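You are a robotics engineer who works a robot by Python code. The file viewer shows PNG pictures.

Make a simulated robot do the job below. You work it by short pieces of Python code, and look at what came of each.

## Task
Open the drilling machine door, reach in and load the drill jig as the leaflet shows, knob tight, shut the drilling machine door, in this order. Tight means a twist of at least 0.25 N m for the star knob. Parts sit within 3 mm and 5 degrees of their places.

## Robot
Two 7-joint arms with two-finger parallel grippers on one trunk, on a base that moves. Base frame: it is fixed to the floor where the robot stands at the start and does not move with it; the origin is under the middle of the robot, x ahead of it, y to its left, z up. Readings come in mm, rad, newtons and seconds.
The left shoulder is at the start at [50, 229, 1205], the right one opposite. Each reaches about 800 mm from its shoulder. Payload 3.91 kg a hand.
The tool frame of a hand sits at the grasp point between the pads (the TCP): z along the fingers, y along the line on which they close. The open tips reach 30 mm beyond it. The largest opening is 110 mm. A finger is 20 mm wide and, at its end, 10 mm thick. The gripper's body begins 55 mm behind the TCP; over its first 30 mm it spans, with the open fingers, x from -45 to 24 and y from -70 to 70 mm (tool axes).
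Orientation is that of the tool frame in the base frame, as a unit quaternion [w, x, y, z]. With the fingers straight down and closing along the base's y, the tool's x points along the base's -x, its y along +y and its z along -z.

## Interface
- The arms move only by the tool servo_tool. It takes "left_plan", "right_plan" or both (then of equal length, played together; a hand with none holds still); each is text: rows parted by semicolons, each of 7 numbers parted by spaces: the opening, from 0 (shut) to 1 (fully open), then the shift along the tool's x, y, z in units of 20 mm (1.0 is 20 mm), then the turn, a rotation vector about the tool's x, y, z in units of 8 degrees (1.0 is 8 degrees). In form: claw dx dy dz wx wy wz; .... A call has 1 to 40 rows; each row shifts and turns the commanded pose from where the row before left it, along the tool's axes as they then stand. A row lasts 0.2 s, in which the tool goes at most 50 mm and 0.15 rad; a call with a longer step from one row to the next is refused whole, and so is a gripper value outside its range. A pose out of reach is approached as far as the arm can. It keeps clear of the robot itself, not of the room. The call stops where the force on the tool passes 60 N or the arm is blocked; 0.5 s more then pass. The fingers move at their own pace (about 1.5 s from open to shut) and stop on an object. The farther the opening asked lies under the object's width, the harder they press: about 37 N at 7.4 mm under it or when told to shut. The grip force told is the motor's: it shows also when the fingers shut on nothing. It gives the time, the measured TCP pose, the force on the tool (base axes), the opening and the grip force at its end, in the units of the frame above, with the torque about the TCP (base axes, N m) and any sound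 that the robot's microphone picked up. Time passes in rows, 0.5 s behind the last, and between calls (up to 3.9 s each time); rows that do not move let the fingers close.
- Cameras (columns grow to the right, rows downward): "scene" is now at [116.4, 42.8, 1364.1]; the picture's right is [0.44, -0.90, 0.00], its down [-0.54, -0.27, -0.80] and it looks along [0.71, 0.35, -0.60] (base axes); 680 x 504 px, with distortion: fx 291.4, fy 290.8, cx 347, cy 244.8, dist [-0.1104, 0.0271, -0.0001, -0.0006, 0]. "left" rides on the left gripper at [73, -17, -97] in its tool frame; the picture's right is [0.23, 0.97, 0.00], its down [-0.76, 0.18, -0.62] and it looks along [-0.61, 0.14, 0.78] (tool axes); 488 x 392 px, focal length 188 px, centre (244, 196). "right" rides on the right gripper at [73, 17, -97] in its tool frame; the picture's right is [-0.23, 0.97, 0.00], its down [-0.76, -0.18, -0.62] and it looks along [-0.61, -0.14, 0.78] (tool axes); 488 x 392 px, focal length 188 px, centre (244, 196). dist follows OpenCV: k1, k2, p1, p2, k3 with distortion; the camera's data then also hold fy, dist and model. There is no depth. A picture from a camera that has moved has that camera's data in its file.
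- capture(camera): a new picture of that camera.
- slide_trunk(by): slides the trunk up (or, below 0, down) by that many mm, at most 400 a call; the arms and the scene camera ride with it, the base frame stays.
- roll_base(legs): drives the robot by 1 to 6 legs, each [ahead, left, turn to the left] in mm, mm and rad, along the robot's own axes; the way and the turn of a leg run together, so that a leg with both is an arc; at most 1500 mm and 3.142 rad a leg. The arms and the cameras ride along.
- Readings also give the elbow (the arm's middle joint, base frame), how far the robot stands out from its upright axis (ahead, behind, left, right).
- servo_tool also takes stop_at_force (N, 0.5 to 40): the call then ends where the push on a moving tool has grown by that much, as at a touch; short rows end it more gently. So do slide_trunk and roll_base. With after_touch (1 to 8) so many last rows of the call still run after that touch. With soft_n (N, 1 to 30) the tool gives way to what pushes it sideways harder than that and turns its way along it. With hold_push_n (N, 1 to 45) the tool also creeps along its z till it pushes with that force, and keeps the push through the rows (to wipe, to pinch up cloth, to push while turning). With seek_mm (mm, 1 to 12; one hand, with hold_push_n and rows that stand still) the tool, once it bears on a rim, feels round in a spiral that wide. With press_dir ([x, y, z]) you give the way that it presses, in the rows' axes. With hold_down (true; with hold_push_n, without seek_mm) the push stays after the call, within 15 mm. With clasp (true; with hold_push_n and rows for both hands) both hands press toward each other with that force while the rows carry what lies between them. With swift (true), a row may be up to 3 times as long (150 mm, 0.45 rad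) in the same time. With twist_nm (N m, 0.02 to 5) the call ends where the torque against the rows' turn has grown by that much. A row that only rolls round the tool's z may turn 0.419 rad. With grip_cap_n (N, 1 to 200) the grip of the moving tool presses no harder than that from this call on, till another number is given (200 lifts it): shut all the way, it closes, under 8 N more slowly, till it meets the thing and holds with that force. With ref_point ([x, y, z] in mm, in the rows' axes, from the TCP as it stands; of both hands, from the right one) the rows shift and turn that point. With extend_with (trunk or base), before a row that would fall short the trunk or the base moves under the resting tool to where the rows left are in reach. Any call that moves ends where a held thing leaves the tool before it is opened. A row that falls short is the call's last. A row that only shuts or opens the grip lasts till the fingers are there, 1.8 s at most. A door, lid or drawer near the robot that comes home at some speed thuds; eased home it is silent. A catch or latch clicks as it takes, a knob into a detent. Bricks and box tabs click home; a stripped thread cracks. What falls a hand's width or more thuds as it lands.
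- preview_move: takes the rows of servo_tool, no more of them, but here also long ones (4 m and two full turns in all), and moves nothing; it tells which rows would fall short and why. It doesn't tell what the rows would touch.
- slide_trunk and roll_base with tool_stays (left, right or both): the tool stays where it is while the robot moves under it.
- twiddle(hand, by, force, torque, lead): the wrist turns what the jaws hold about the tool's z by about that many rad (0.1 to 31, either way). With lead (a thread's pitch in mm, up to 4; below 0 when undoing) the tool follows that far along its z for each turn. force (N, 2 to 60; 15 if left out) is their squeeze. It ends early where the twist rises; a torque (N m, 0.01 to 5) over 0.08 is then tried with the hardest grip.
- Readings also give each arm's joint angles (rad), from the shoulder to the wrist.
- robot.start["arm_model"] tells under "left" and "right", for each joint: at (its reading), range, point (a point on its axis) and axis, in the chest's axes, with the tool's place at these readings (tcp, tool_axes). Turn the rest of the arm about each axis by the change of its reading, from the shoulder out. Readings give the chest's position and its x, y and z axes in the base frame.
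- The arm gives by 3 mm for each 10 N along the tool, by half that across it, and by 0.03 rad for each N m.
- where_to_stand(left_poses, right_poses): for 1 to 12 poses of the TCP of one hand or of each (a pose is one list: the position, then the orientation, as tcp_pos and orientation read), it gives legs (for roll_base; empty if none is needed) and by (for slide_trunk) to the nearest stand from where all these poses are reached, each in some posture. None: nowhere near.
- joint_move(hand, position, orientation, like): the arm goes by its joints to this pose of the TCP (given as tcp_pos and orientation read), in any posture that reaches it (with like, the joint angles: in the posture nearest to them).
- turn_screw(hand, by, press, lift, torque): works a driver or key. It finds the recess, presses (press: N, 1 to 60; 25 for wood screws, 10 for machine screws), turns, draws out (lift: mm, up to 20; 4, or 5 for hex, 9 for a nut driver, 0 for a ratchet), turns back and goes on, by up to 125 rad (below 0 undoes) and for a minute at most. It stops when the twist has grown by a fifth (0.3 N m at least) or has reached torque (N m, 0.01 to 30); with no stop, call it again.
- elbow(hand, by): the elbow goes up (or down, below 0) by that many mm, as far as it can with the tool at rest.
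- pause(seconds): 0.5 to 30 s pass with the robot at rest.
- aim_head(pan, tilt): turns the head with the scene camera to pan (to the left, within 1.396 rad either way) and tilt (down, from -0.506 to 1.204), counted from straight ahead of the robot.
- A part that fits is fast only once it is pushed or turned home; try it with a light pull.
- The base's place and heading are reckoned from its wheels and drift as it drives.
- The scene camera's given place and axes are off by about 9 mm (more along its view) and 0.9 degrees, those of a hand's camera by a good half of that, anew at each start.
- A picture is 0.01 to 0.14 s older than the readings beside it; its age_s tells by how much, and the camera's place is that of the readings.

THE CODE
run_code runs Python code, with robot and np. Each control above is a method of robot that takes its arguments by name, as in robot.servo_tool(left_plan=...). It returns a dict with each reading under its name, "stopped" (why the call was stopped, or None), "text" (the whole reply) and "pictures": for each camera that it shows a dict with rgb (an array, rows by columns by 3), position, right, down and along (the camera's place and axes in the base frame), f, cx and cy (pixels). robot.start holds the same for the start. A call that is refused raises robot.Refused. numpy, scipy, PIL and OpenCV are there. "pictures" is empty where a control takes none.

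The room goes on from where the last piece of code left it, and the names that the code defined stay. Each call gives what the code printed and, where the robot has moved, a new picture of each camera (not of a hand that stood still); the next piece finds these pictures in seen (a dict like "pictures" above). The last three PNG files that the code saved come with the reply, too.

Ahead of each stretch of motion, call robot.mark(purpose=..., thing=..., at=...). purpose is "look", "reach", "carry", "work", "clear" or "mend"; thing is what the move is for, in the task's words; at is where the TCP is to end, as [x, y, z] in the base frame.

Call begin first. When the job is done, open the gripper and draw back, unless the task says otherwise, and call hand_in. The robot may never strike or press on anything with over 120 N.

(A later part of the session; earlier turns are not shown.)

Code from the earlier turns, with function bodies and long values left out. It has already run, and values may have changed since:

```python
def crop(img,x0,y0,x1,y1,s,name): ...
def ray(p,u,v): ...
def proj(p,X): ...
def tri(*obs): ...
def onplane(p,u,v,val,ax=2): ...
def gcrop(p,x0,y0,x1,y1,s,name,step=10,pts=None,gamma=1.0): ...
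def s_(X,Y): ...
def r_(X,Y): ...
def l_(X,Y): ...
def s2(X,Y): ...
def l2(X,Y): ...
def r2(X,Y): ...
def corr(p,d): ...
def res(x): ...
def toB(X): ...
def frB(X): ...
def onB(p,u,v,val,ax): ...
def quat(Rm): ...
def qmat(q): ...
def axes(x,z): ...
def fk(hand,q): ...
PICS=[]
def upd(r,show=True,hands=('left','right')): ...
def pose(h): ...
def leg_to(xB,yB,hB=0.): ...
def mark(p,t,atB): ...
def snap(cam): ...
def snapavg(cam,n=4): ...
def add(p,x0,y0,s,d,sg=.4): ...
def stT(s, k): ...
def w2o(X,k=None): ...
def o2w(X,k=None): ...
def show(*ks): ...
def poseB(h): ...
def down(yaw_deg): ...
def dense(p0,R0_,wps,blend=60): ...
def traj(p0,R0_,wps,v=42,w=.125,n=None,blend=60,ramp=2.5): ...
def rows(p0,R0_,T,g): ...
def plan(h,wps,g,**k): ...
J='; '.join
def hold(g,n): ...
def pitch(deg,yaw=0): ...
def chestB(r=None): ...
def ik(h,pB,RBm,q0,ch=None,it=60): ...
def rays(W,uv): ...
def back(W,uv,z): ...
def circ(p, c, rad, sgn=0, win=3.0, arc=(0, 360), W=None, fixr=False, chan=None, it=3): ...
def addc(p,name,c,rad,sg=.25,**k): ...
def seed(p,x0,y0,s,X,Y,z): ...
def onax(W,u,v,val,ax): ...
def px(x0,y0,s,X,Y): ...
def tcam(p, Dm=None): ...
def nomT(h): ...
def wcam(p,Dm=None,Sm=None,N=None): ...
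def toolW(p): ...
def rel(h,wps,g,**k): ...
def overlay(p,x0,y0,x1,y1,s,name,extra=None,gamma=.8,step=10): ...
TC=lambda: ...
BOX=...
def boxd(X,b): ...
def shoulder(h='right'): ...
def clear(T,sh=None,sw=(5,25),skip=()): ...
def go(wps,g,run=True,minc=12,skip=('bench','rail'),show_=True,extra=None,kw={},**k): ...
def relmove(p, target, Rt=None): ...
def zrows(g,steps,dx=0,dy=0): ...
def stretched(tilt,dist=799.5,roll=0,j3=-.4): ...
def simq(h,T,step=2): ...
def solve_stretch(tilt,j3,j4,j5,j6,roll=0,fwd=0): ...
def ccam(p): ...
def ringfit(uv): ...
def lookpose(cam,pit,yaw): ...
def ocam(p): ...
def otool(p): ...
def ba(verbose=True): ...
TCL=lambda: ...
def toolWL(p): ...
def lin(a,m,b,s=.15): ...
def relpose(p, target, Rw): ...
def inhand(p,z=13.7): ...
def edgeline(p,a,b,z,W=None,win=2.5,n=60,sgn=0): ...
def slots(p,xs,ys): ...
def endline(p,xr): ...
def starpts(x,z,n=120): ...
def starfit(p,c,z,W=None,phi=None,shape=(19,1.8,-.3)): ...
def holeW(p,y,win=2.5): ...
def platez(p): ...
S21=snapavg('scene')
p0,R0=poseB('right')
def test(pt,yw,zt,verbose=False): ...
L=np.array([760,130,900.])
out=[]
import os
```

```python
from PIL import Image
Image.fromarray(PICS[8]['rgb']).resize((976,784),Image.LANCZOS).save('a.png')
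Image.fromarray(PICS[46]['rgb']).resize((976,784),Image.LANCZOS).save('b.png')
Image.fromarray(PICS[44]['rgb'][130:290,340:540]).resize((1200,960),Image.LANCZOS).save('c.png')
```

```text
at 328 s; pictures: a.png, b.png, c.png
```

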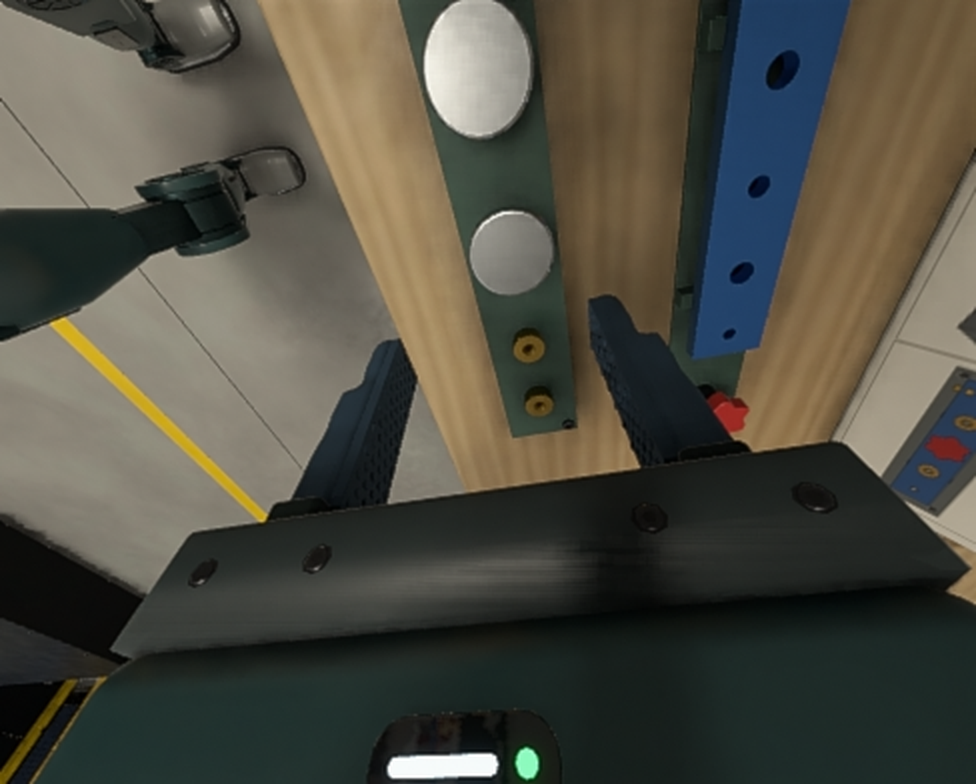

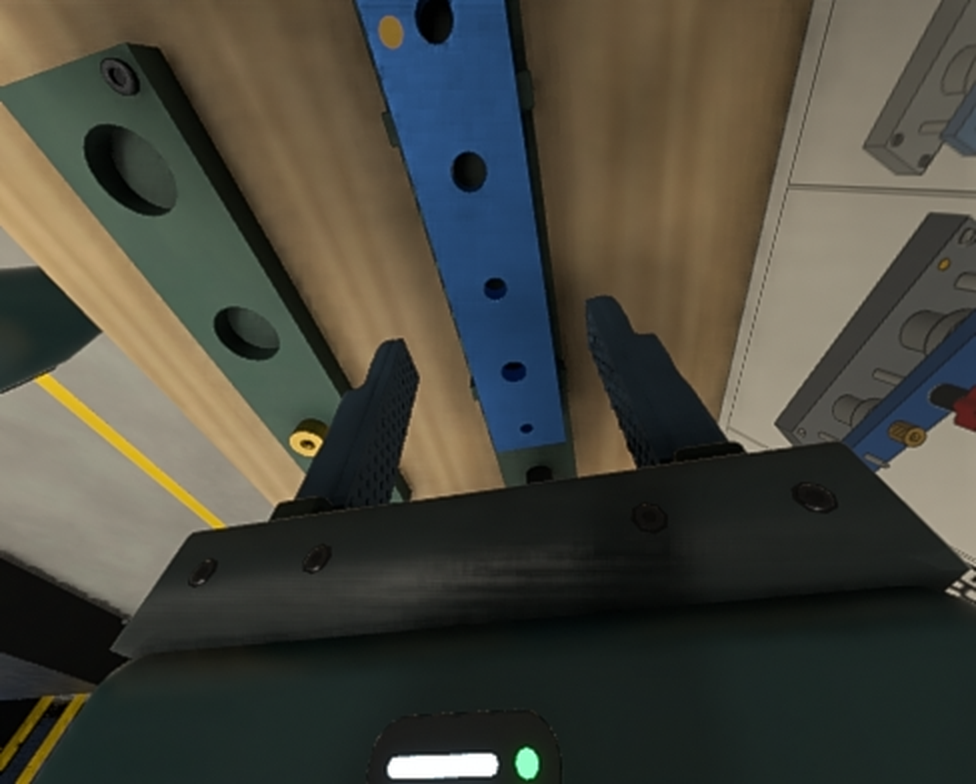

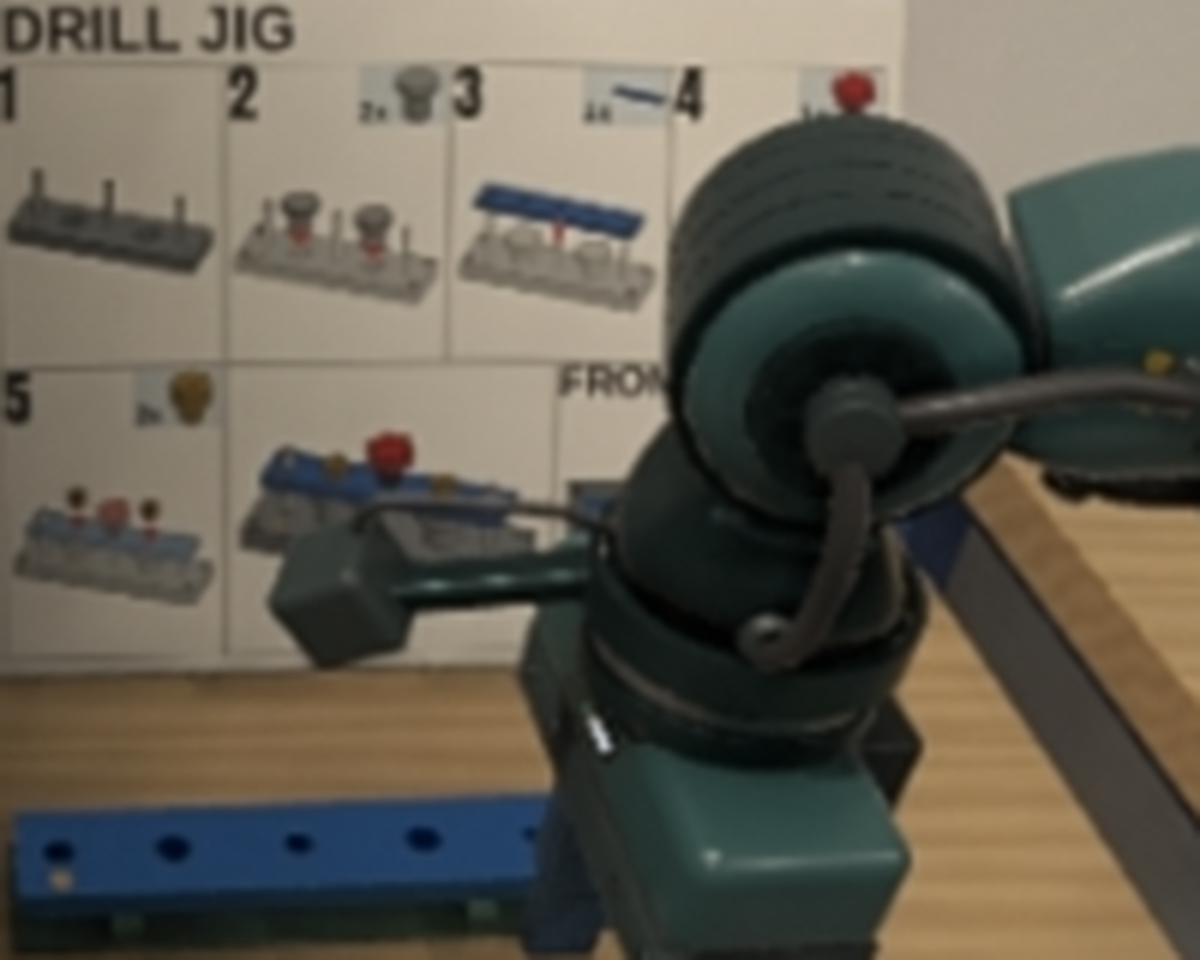

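```python
W=wcam(S21)
X=np.array([[460,903,z] for z in (1005,1050,1100,1140,1160,1184)]+[[508,904,1183.5],[508,904,1004]])
gcrop(S21,220,150,360,340,5,'a.png',pts=proj(W,X))
print(BOX)
ZT=1158;Rg=pitch(60,-2.1);A=w2o([460,903,ZT]);Bc=w2o([460,461,ZT]);z=Rg[:,2]
WP=[(p0+[0,0,64],None,30),((470,625,1070),None,90),(A-85*z+[-10,-90,-20],Rg,60),(A-62*z,Rg)]
T=traj(p0,R0,WP,v=45);print(len(T),clear(T,skip=('bench','rail')))
simq('right',T+[(A,Rg)]+[(A+(Bc-A)*k/8,Rg) for k in range(1,9)]+[(Bc-70*z,Rg)],1)
```

```text
{'wallR': ([528, 411, 792], [1100, 437, 1700]), 'door': ([505, 853, 845], [530, 1325, 1480]), 'wallL': ([528, 857, 792], [1100, 1325, 1700]), 'handle': ([450, 890, 995], [507, 915, 1195]), 'head': ([808, 570, 1255], [1100, 730, 1700]), 'drill': ([850, 625, 1160], [890, 675, 1260]), 'rail': ([504, 411, 792], [1100, 1325, 842]), 'bench': ([472, -141, 760], [1150, 1368, 792]), 'leaflet': ([848, -10, 792], [1000, 342, 1060]), 'top': ([505, 411, 1420], [1100, 1325, 1700])}
24 {'wallR': (28, 'fore', 0), 'door': (36, 'hand', 23), 'wallL': (59, 'hand', 23), 'handle': (-13, 'hand', 23), 'top': (51, 'fore', 23)}
1 [689.85 576.26 980.43] [ 1.4   0.57 -1.3   1.13 -1.78  1.68 -1.04] 0.0 elb [ 417.1   452.45 1142.97]
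2 [ 689.82  576.27 1007.2 ] [ 1.45  0.57 -1.28  1.13 -1.76  1.72 -1.04] 0.0 elb [ 418.83  452.76 1154.93]
3 [ 667.11  581.3  1038.67] [ 1.48  0.62 -1.26  1.27 -1.72  1.79 -0.96] 0.0 elb [ 410.33  438.27 1164.82]
4 [ 624.11  590.83 1045.82] [ 1.46  0.72 -1.23  1.5  -1.68  1.83 -0.81] 0.0 elb [ 392.09  414.6  1161.38]
5 [ 581.04  600.38 1052.57] [ 1.44  0.8  -1.2   1.71 -1.63  1.85 -0.68] 0.0 elb [ 375.8   396.79 1159.88]
6 [ 538.27  610.67 1059.96] [ 1.43  0.85 -1.18  1.89 -1.57  1.87 -0.55] 0.0 elb [ 362.41  383.87 1160.38]
7 [ 499.56  628.   1073.29] [ 1.45  0.87 -1.15  2.04 -1.49  1.9  -0.41] 0.0 elb [ 359.53  380.92 1164.78]
8 [ 480.11  643.   1085.21] [ 1.48  0.84 -1.14  2.11 -1.46  1.93 -0.38] 0.0 elb [ 366.72  387.04 1171.11]
9 [ 471.31  652.4  1092.78] [ 1.51  0.81 -1.14  2.15 -1.46  1.95 -0.42] 0.0 elb [ 374.14  394.01 1176.43]
10 [ 463.74  662.7  1101.12] [ 1.53  0.77 -1.13  2.18 -1.46  1.98 -0.47] 0.0 elb [ 382.74  402.86 1182.69]
11 [ 457.42  673.91 1110.26] [ 1.57  0.72 -1.13  2.21 -1.46  2.   -0.52] 0.0 elb [ 392.1   413.6  1189.98]
12 [ 452.32  686.01 1120.17] [ 1.61  0.67 -1.14  2.22 -1.45  2.01 -0.58] 0.0 elb [ 400.57  424.92 1201.56]
13 [ 448.3   698.9  1130.76] [ 1.67  0.63 -1.16  2.23 -1.44  2.01 -0.64] 0.0 elb [ 407.77  436.83 1216.06]
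14 [ 444.47  711.94 1141.47] [ 1.71  0.58 -1.17  2.23 -1.43  2.01 -0.71] 0.0 elb [ 414.29  449.69 1229.11]
15 [ 440.65  724.97 1152.18] [ 1.76  0.53 -1.17  2.23 -1.43  2.01 -0.78] 0.0 elb [ 419.28  462.46 1242.37]
16 [ 436.82  738.   1162.9 ] [ 1.8   0.48 -1.17  2.23 -1.43  2.01 -0.86] 0.0 elb [ 423.54  475.57 1253.98]
17 [ 432.99  751.03 1173.61] [ 1.83  0.44 -1.16  2.22 -1.43  2.01 -0.94] 0.0 elb [ 426.5   488.32 1265.38]
18 [ 429.87  763.25 1182.93] [ 1.86  0.4  -1.15  2.21 -1.44  2.01 -1.03] 0.0 elb [ 429.09  500.16 1273.54]
19 [ 427.95  774.1  1189.9 ] [ 1.87  0.36 -1.14  2.21 -1.46  2.   -1.13] 0.0 elb [ 431.    509.69 1278.97]
20 [ 426.85  784.   1195.27] [ 1.88  0.34 -1.13  2.21 -1.49  2.   -1.23] 0.0 elb [ 432.44  517.24 1282.61]
21 [ 426.57  810.75 1205.6 ] [ 1.91  0.25 -1.13  2.15 -1.51  1.99 -1.28] 0.0 elb [ 436.1   542.97 1293.32]
22 [ 432.61  852.11 1211.62] [ 1.94  0.13 -1.17  2.01 -1.55  1.98 -1.28] 0.0 elb [ 439.19  582.19 1303.07]
23 [ 438.83  878.16 1211.69] [ 1.95  0.05 -1.2   1.93 -1.58  1.96 -1.29] 0.0 elb [ 439.6   605.44 1305.9 ]
24 [ 440.91  886.84 1211.69] [ 1.96  0.03 -1.21  1.9  -1.59  1.95 -1.3 ] 0.0 elb [ 439.35  613.12 1306.73]
25 [ 471.89  885.7  1158.  ] [ 1.85  0.06 -1.32  1.93 -1.72  1.87 -1.33] 0.0 elb [ 451.21  601.91 1274.08]
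26 [ 469.87  830.49 1158.  ] [ 1.83  0.24 -1.29  2.09 -1.69  1.88 -1.35] 0.0 elb [ 446.06  547.19 1266.98]
27 [ 467.84  775.27 1158.  ] [ 1.81  0.43 -1.25  2.22 -1.66  1.88 -1.41] 0.0 elb [ 430.07  490.95 1257.09]
28 [ 465.81  720.06 1158.  ] [ 1.78  0.64 -1.2   2.32 -1.63  1.87 -1.52] 0.0 elb [ 401.08  434.89 1244.11]
29 [ 463.79  664.85 1158.  ] [ 1.75  0.86 -1.14  2.39 -1.61  1.85 -1.67] 0.0 elb [ 357.5   382.98 1228.61]
30 [ 461.76  609.64 1158.  ] [ 1.7   1.09 -1.08  2.42 -1.58  1.8  -1.86] 0.0 elb [ 300.59  341.13 1212.95]
31 [ 459.74  554.42 1158.  ] [ 1.65  1.32 -1.03  2.4  -1.56  1.72 -2.09] 0.0 elb [ 236.8   314.63 1200.89]
32 [ 457.71  499.21 1158.  ] [ 1.61  1.51 -1.02  2.34 -1.54  1.64 -2.32] 0.0 elb [ 176.91  304.02 1194.69]
33 [ 455.69  444.   1158.  ] [ 1.58  1.66 -1.03  2.25 -1.51  1.57 -2.55] 0.0 elb [ 130.58  304.08 1192.86]
34 [ 420.71  445.28 1218.62] [ 1.7   1.62 -0.88  2.21 -1.37  1.8  -2.53] 0.0 elb [ 141.3   303.53 1195.46]
at 328 s; pictures: a.png
```

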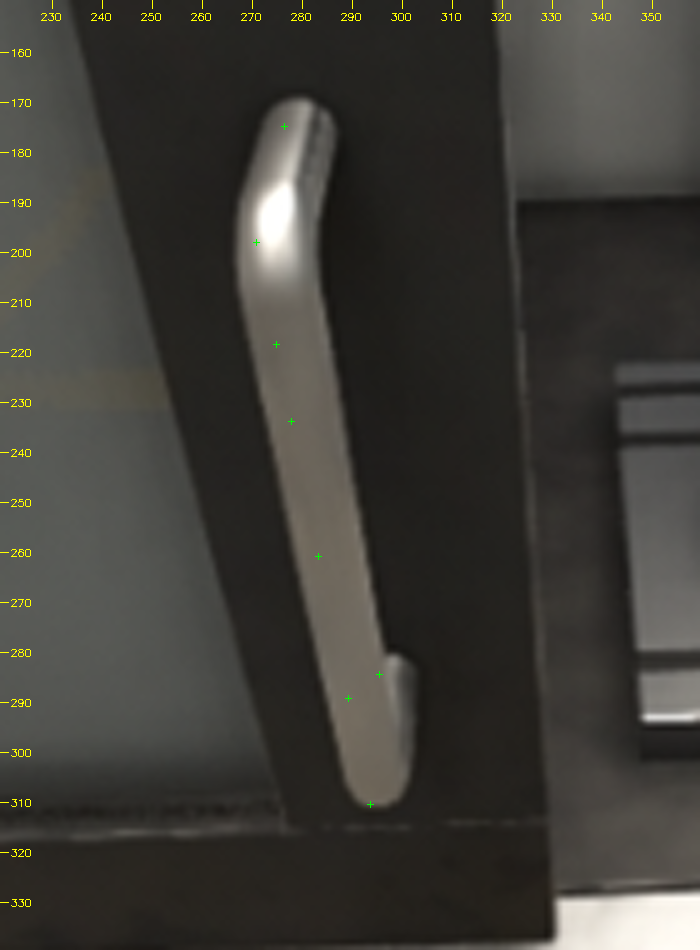

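```python
ZT=1156;Rg=pitch(58,-2.1);A=w2o([460,899.5,ZT]);Bc=A+(w2o([460,461,ZT])-w2o([460,903,ZT]));z=Rg[:,2]
PRE=A+[-58,2,22]
WP=[(p0+[0,0,64],None,30),((480,622,1065),None,90),(PRE+[0,-90,-22],Rg,60),(PRE,Rg)]
T=traj(p0,R0,WP,v=45);c=clear(T,skip=('bench','rail'));print(len(T),c)
T2=[(A,Rg)]+[(A+(Bc-A)*k/8,Rg) for k in range(1,9)]+[(Bc+[-58,0,25],Rg)]
t=robot.preview_move(right_plan=J(rows(p0,R0,T+T2,.32)))['text'];print(t)
if t.startswith('every') and min(v[0] for v in c.values())>=10:
    mark('clear','second drill bush',p0+[0,0,64])
    g=np.interp(np.arange(len(T)),[6,14],[.32,.45])
    r=upd(robot.servo_tool(right_plan=J(hold(.32,1)+rows(p0,R0,T[:3],g[:3]))),hands=['right']) if False else None
    print('ok')
```

```text
24 {'wallR': (28, 'fore', 0), 'door': (53, 'hand', 16), 'handle': (8, 'hand', 22), 'top': (49, 'fore', 22)}
every row is in reach
at 328 s; pictures: scene
```

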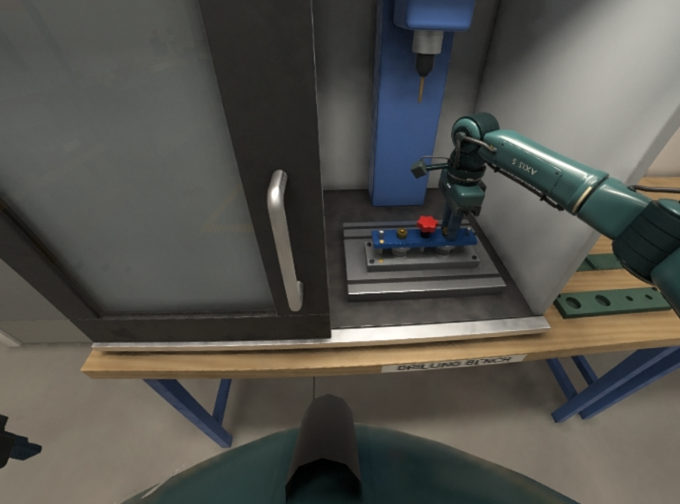

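```python
mark('clear','second drill bush',p0+[0,0,60])
r=upd(robot.servo_tool(right_plan=J(hold(.32,1)+zrows(.32,[-10,-20,-20,-10]))),hands=['right'])
R48=snapavg('right');S22=snapavg('scene')
t,Rm=toolW(R48)
for z in (950,951,952):
    c,rad,e,E=circ(R48,[688.4,602,z],11.1,sgn=0,win=2);print('bushR',c,round(rad,2),round(e,2),len(E))
gcrop(R48,170,0,330,210,5,'a.png',pts=E);gcrop(S22,355,200,495,280,8,'b.png')
```

```text
stopped: None | t 330.0 | base [250.2, 813.0, -0.204] | chest z 1182.7
right B [ 688.52  576.34 1031.6 ] x [0.038, 0.999, -0.001] z [0.002, -0.001, -1.0] w 35.4 g 0.0 F [-0.48  0.43  1.1 ] T [-0.03 -0.02  0.  ] elb [ 417.05  451.22 1166.9 ] q [1.484, 0.571, -1.272, 1.141, -1.745, 1.766, -1.03]
  > right joints allow a turn about the tool's z of: [4.014, -1.92]
bushR [689.83 600.83 950.  ] 11.27 0.09 72
bushR [689.89 601.25 951.  ] 11.2 0.1 72
bushR [689.96 601.67 952.  ] 11.14 0.1 72
at 330 s; pictures: scene, right, a.png, b.png
```

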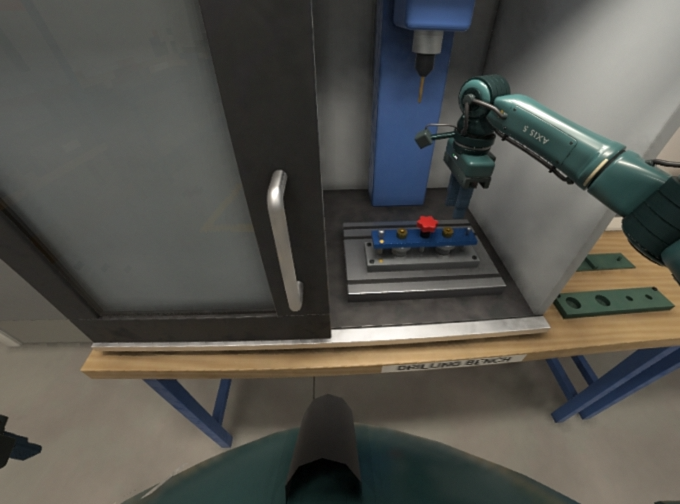

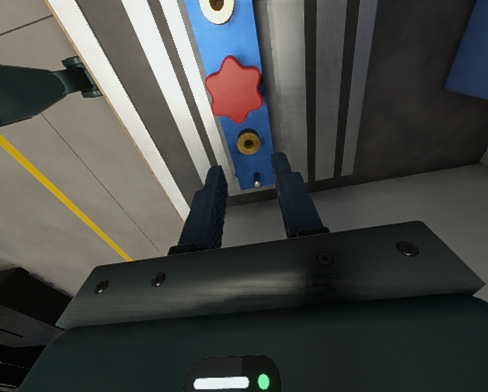

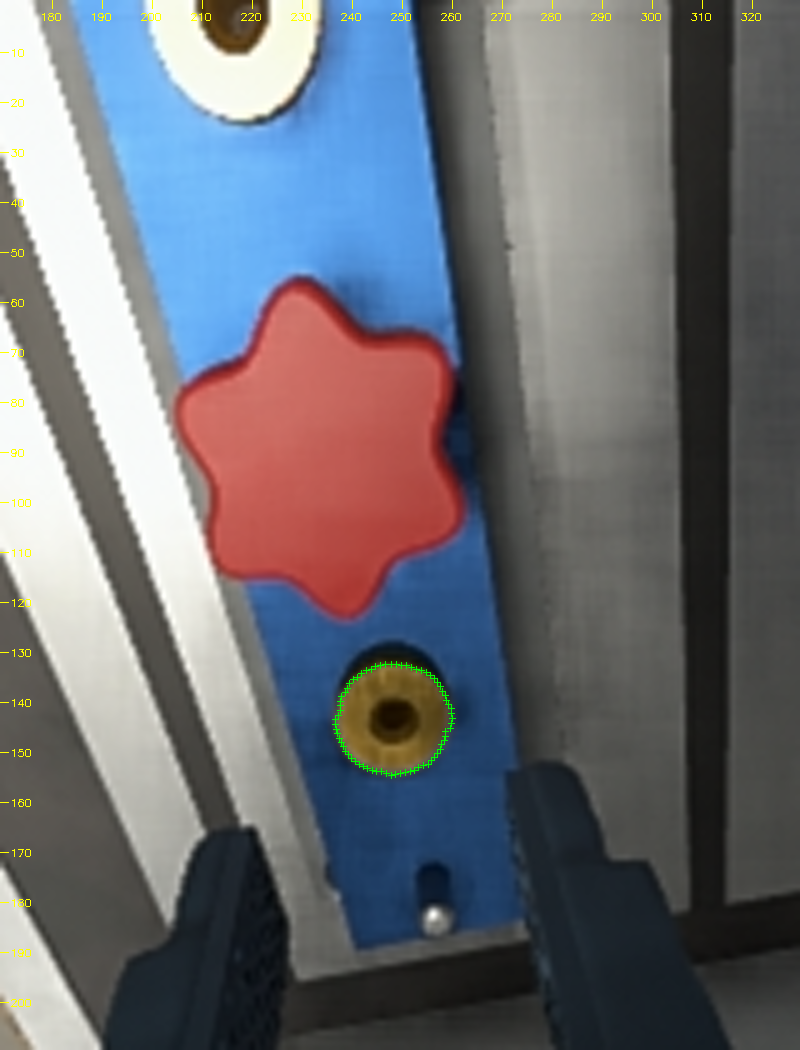

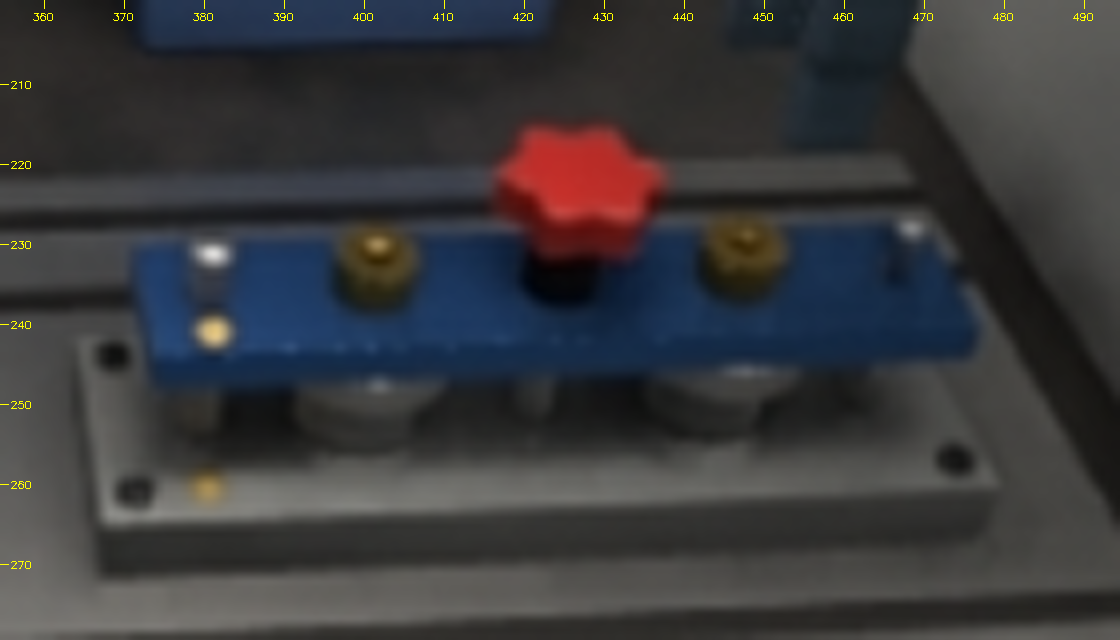

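```python
PRE=A+[-63,2,22]
WP=[((480,622,1065),None,90),(PRE+[0,-90,-22],Rg,60),(PRE,Rg)]
p0,R0=poseB('right');T=traj(p0,R0,WP,v=45)
T2=[(A,Rg)]+[(A+(Bc-A)*k/8,Rg) for k in range(1,9)]+[(Bc+[-58,0,25],Rg)]
t=robot.preview_move(right_plan=J(rows(p0,R0,T+T2,.32)))['text'];print(t)
if t.startswith('every'):
    mark('reach','drilling machine door handle',A)
    r=go(WP,(.32,.45,.3,.7),v=45,minc=10)
    R49=snapavg('right')
    X=np.array([[460,899.5,z] for z in (1005,1050,1100,1140,1156,1184)]+[[508,900.5,1183.5],[508,900.5,1004]])
    gcrop(R49,140,0,360,260,4,'a.png',pts=proj(wcam(R49),X))
```

```text
every row is in reach
23 rows; {'wallR': (28, 'fore', 1), 'door': (56, 'hand', 15), 'handle': (13, 'hand', 21), 'top': (49, 'fore', 22)} every row is in reach
stopped: None | t 335.1 | base [250.2, 813.0, -0.204] | chest z 1182.5
right B [ 407.2  882.1 1178.1] x [-0.85, 0.032, -0.526] z [0.526, -0.022, -0.85] w 49.4 g 0.1 F [ 0.18 -0.48 -0.5 ] T [ 0.   -0.02 -0.02] elb [ 411.95  607.73 1356.3 ] q [2.15, 0.052, -1.388, 2.053, -1.464, 1.724, -1.133]
  > right joints allow a turn about the tool's z of: [4.189, -1.745]
at 335 s; pictures: scene, right, a.png
```

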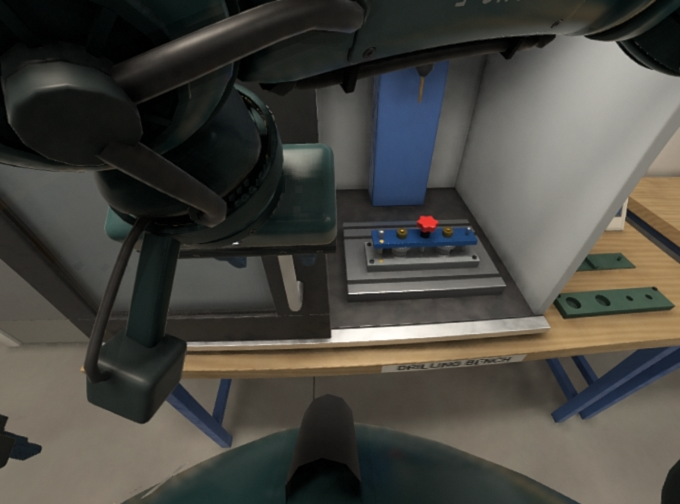

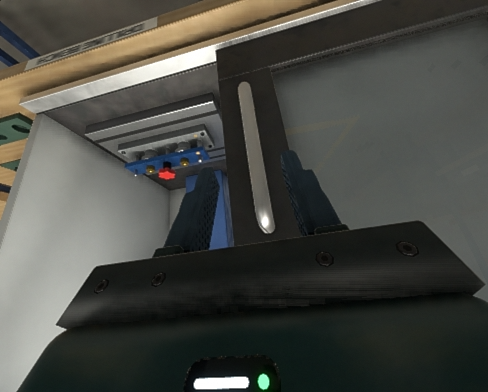

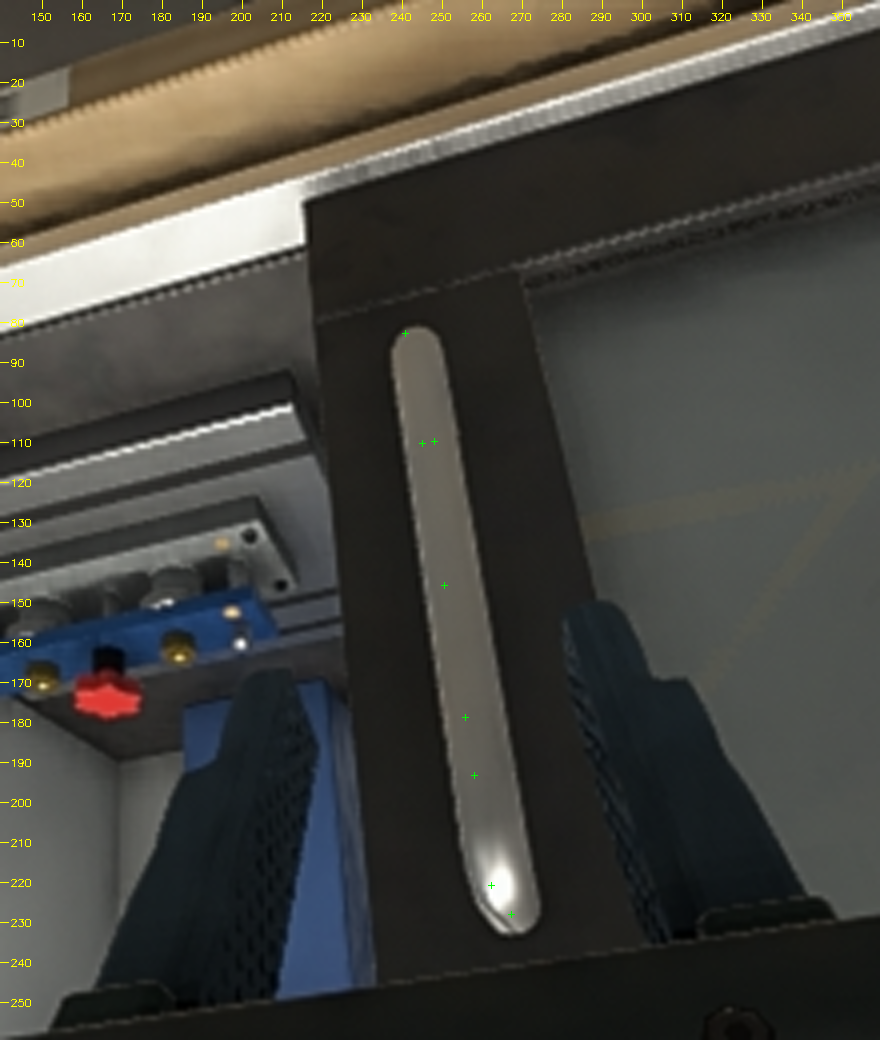

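```python
p0,R0=poseB('right')
A,_=relpose(R49,np.array([460,901.8,ZT]),np.eye(3));print(A)
Bc=A+(w2o([460,461,ZT])-w2o([460,903,ZT]))
T=traj(p0,R0,[(A,Rg)],v=16)
T2=[(A+(Bc-A)*k/10,Rg) for k in range(1,11)]+[(Bc+[-58,0,25],Rg)]
simq('right',T+T2,1)
pv=robot.preview_move(right_plan=J(rows(p0,R0,T+T2,.32)));print(pv['text'])
print(w2o([507,600,1300]),w2o([528,437,1300]))
```

```text
[ 470.48  883.5  1155.12]
1 [ 410.01  882.17 1177.08] [ 2.15  0.06 -1.39  2.05 -1.47  1.72 -1.14] 0.0 elb [ 413.46  604.48 1354.19]
2 [ 418.45  882.35 1174.02] [ 2.13  0.07 -1.41  2.04 -1.49  1.71 -1.16] 0.0 elb [ 415.6   602.38 1350.8 ]
3 [ 431.8   882.65 1169.16] [ 2.11  0.08 -1.43  2.02 -1.52  1.7  -1.19] 0.0 elb [ 418.8   599.31 1345.48]
4 [ 445.87  882.95 1164.06] [ 2.1   0.09 -1.46  2.   -1.55  1.68 -1.23] 0.0 elb [ 421.95  596.44 1340.  ]
5 [ 459.23  883.25 1159.21] [ 2.08  0.09 -1.48  1.98 -1.58  1.67 -1.26] 0.0 elb [ 424.73  594.07 1334.89]
6 [ 467.66  883.43 1156.14] [ 2.07  0.1  -1.5   1.97 -1.6   1.66 -1.28] 0.0 elb [ 426.4   592.76 1331.72]
7 [ 470.48  883.5  1155.12] [ 2.06  0.1  -1.5   1.96 -1.61  1.65 -1.29] 0.0 elb [ 426.94  592.34 1330.68]
8 [ 468.86  839.33 1155.12] [ 2.06  0.25 -1.49  2.09 -1.6   1.66 -1.3 ] 0.0 elb [ 421.53  547.3  1327.17]
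9 [ 467.24  795.16 1155.12] [ 2.05  0.4  -1.49  2.2  -1.59  1.66 -1.34] 0.0 elb [ 409.55  501.27 1320.21]
10 [ 465.62  750.99 1155.12] [ 2.05  0.57 -1.47  2.3  -1.59  1.65 -1.41] 0.0 elb [ 389.94  455.11 1309.29]
11 [ 464.    706.82 1155.12] [ 2.04  0.74 -1.46  2.37 -1.58  1.65 -1.52] 0.0 elb [ 361.84  410.67 1294.06]
12 [ 462.38  662.64 1155.12] [ 2.03  0.93 -1.45  2.42 -1.57  1.64 -1.65] 0.0 elb [ 325.24  370.81 1274.73]
13 [ 460.76  618.47 1155.12] [ 2.02  1.11 -1.44  2.45 -1.57  1.63 -1.81] 0.0 elb [ 281.96  338.94 1252.53]
14 [ 459.13  574.3  1155.12] [ 2.02  1.29 -1.43  2.44 -1.56  1.62 -2.  ] 0.0 elb [ 235.97  317.46 1229.71]
15 [ 457.51  530.13 1155.12] [ 2.01  1.45 -1.42  2.41 -1.56  1.6  -2.19] 0.0 elb [ 192.39  306.32 1208.77]
16 [ 455.89  485.96 1155.12] [ 2.    1.59 -1.42  2.35 -1.56  1.58 -2.37] 0.0 elb [ 155.36  303.03 1191.44]
17 [ 454.27  441.79 1155.12] [ 2.    1.69 -1.43  2.27 -1.55  1.57 -2.55] 0.0 elb [ 126.97  304.18 1178.37]
18 [ 396.27  441.79 1180.12] [ 2.1   1.8  -1.31  2.36 -1.4   1.73 -2.57] 0.0 elb [  96.87  309.05 1161.7 ]
every row is in reach
[ 507.75  581.18 1300.  ] [ 522.76  417.52 1300.  ]
at 335 s; pictures: scene
```

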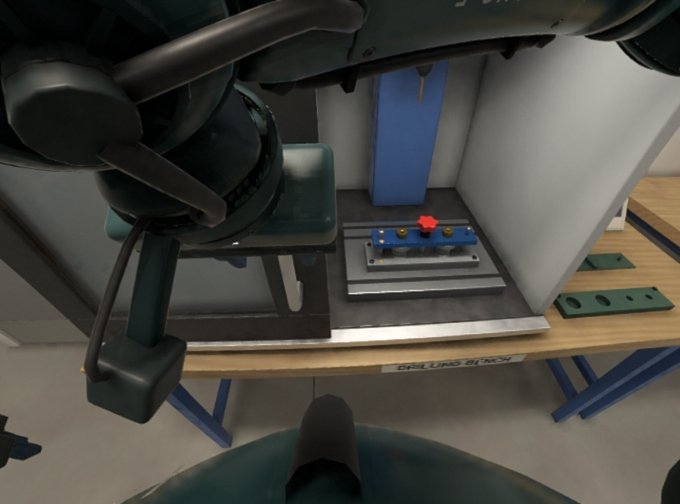

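```python
rp=rows(p0,R0,T,np.interp(np.arange(len(T)),[2,len(T)-1],[.45,.34]))+hold(0,1)
r=upd(robot.servo_tool(right_plan=J(rp)),hands=['right'])
```

```text
stopped: None | t 337.5 | base [250.2, 813.1, -0.204] | chest z 1182.5
right B [ 472.3   883.87 1155.  ] x [-0.847, 0.03, -0.531] z [0.531, -0.015, -0.847] w 15.9 g 37.3 F [-0.48 -0.18 -1.  ] T [-0.08 -0.01  0.04] elb [ 428.87  592.61 1327.5 ] q [2.059, 0.098, -1.501, 1.957, -1.613, 1.649, -1.29]
  > right joints allow a turn about the tool's z of: [4.363, -1.571]
at 338 s; pictures: scene, right
```

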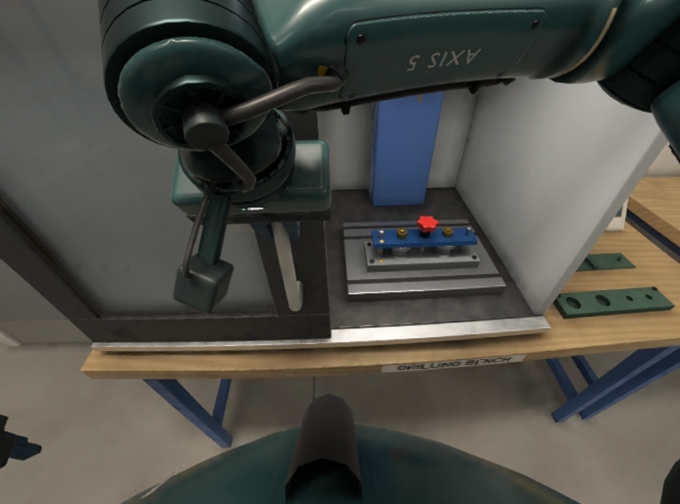

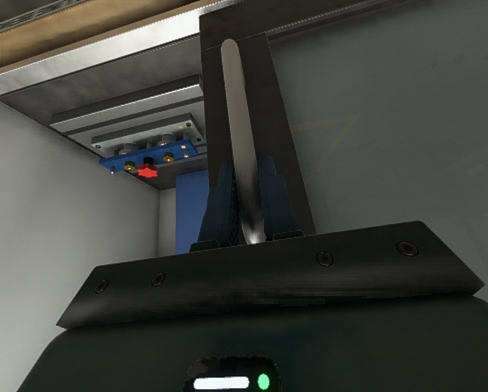

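```python
p0,R0=poseB('right');PD0=p0.copy();u=w2o([460,461,ZT])-w2o([460,903,ZT]);u/=np.linalg.norm(u)
mark('work','drilling machine door',p0+442*u)
rp=plan('right',[(p0+407*u,None)],0,v=26,ramp=4);print(len(rp),robot.preview_move(right_plan=J(rp))['text'])
r=upd(robot.servo_tool(right_plan=J(rp),soft_n=10),hands=['right']);print((poseB('right')[0]-PD0)@u)
```

```text
20 every row is in reach
stopped: None | t 341.9 | base [250.2, 813.1, -0.204] | chest z 1181.8
right B [ 456.02  480.66 1154.8 ] x [-0.848, 0.016, -0.529] z [0.529, -0.007, -0.849] w 15.8 g 36.8 F [-6.66  4.66 -0.6 ] T [-0.02 -0.05  0.33] elb [ 154.16  302.09 1191.1 ] q [1.904, 1.604, -1.333, 2.34, -1.548, 1.567, -2.419]
  > right joints allow a turn about the tool's z of: [5.411, -0.524]
403.5412824605839
at 342 s; pictures: scene, right
```

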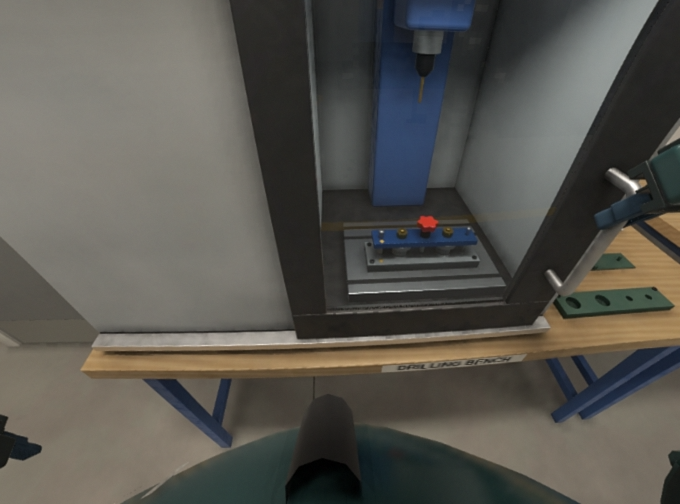

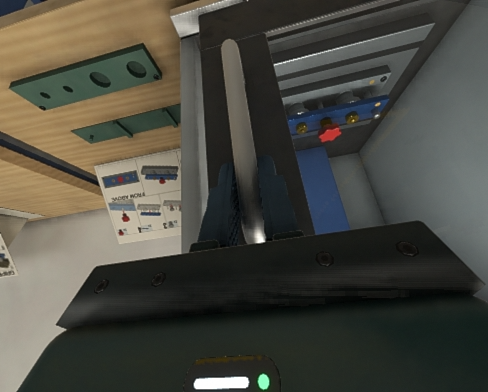

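```python
p0,R0=poseB('right');u2=np.array([-.043,-1,0]);u2/=np.linalg.norm(u2)
s=np.cumsum([5]*6+[3]*7)
T=[(p0+u2*k+np.array([-1.,0,0])*min(1,k/10),R0) for k in s]
r=upd(robot.servo_tool(right_plan=J(rows(p0,R0,T,0)),stop_at_force=10),hands=['right']);print((poseB('right')[0]-PD0)@u)
```

```text
stopped: stopped in row 11 (right hand): the force on the tool changed by as much as was asked; the commanded pose now lies on the row's line, as far along as the tool got | t 344.6 | base [250.2, 812.9, -0.204] | chest z 1181.8
right B [ 454.48  445.01 1154.8 ] x [-0.848, 0.017, -0.529] z [0.529, -0.009, -0.849] w 15.8 g 36.5 F [-0.68  3.44  0.5 ] T [0.01 0.04 0.18] elb [ 123.33  304.53 1184.4 ] q [1.88, 1.688, -1.323, 2.278, -1.539, 1.546, -2.564]
  > right joints allow a turn about the tool's z of: [5.411, -0.349]
  > heard: thud
  > stopped in row 11 (right hand): the force on the tool changed by as much as was asked; the commanded pose now lies on the row's line, as far along as the tool got
439.2164388025575
at 345 s; pictures: scene, right
```

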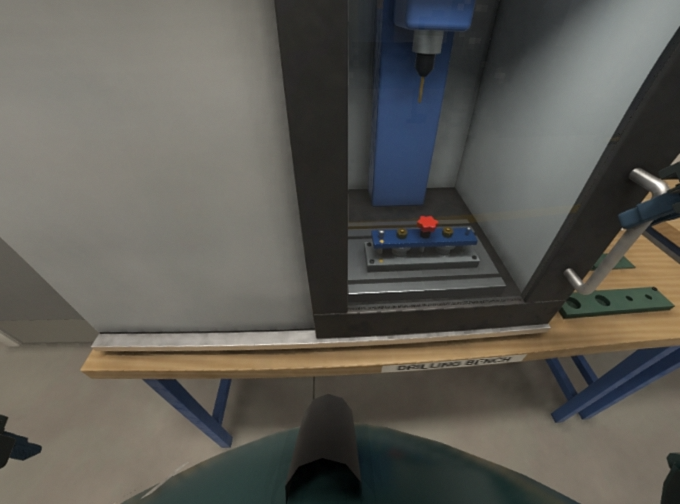

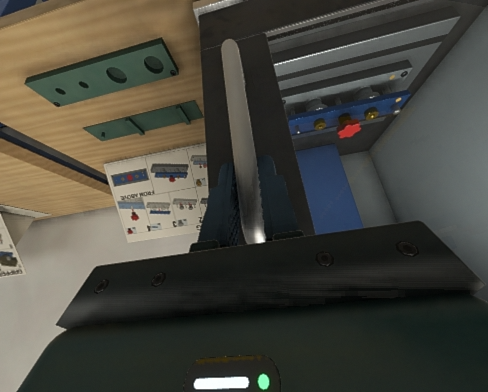

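```python
S23=snapavg('scene');R50=snapavg('right')
overlay(S23,290,280,420,360,8,'a.png');overlay(S23,490,150,680,350,5,'b.png');gcrop(S23,355,200,495,280,8,'c.png')
print(o2w(poseB('right')[0]))
```

```text
[ 458.76  461.97 1154.8 ]
at 345 s; pictures: a.png, b.png, c.png
```

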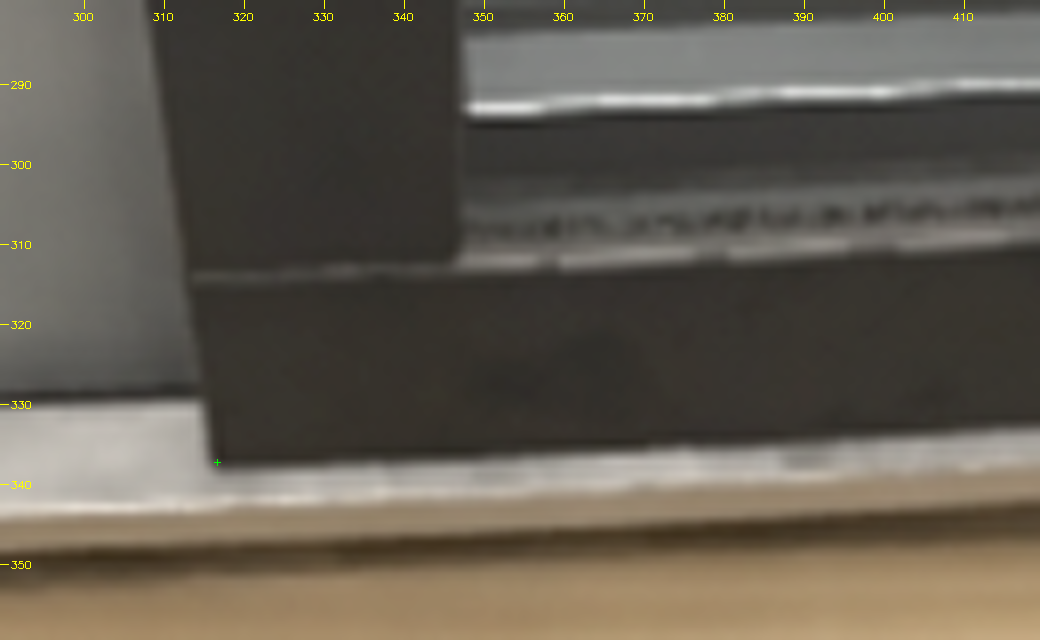

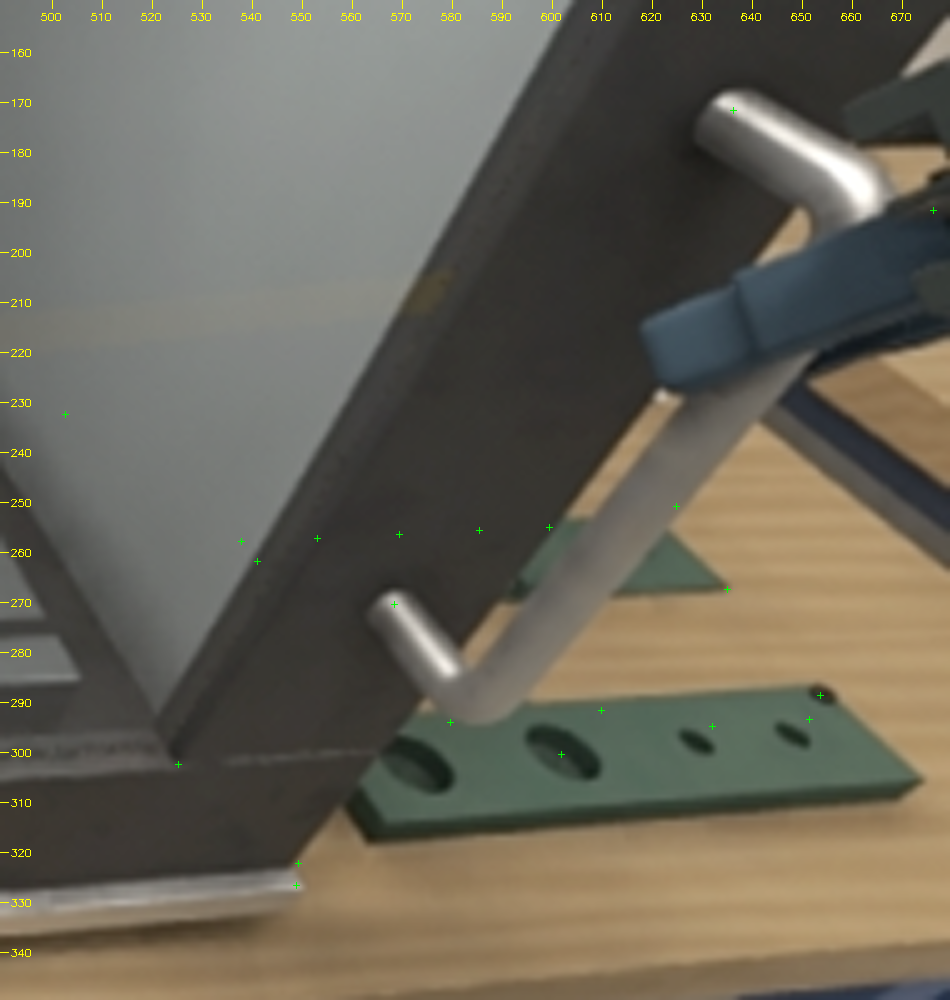

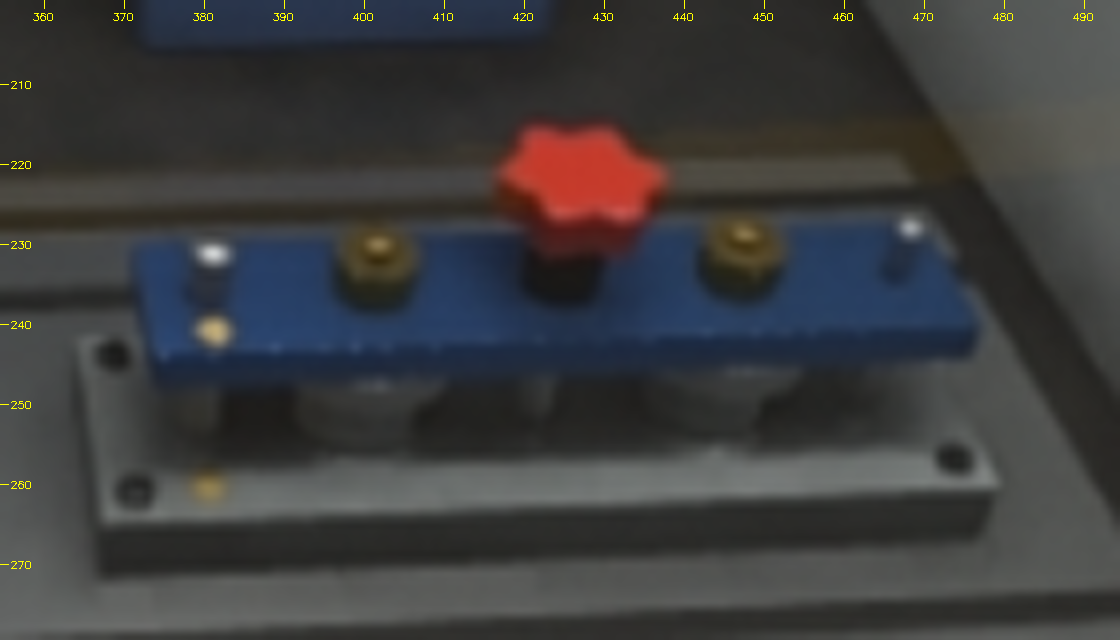

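```python
p0,R0=poseB('right')
for end in ([-130,-90,10],[-110,-90,25],[-90,-70,40]):
    rp=hold(.45,1)+plan('right',[(p0+[-62,0,18],None,18),(p0+end,None)],.45,v=30)
    t=robot.preview_move(right_plan=J(rp))['text'];print(end,len(rp),t)
    if t.startswith('every'):
        mark('clear','drilling machine door handle',p0+end)
        r=upd(robot.servo_tool(right_plan=J(rp)));break
S24=snapavg('scene')
overlay(S24,290,190,500,350,5,'a.png');overlay(S24,490,150,680,350,5,'b.png')
```

```text
[-130, -90, 10] 10 every row is in reach
stopped: None | t 347.7 | base [250.2, 813.0, -0.204] | chest z 1185.2
left B [ 322.49 1286.47  863.8 ] x [-0.401, 0.916, 0.002] z [-0.002, 0.001, -1.0] w 68.3 g 0.1 F [-0.48 -0.79 -0.7 ] T [ 0.02 -0.02 -0.01] elb [  50.75 1353.23 1166.7 ] q [1.611, 2.061, -2.119, 2.276, 1.206, -1.201, -0.834]
right B [ 324.28  353.06 1165.8 ] x [-0.847, 0.029, -0.531] z [0.531, -0.017, -0.847] w 49.9 g 0.1 F [ 0.11  0.53 -0.6 ] T [ 0.01 -0.03 -0.02] elb [  20.63  345.65 1103.1 ] q [2.175, 2.135, -1.297, 2.246, -1.386, 1.826, -3.011]
  > right joints allow a turn about the tool's z of: [6.109, 0.0]
at 348 s; pictures: scene, right, a.png, b.png
```

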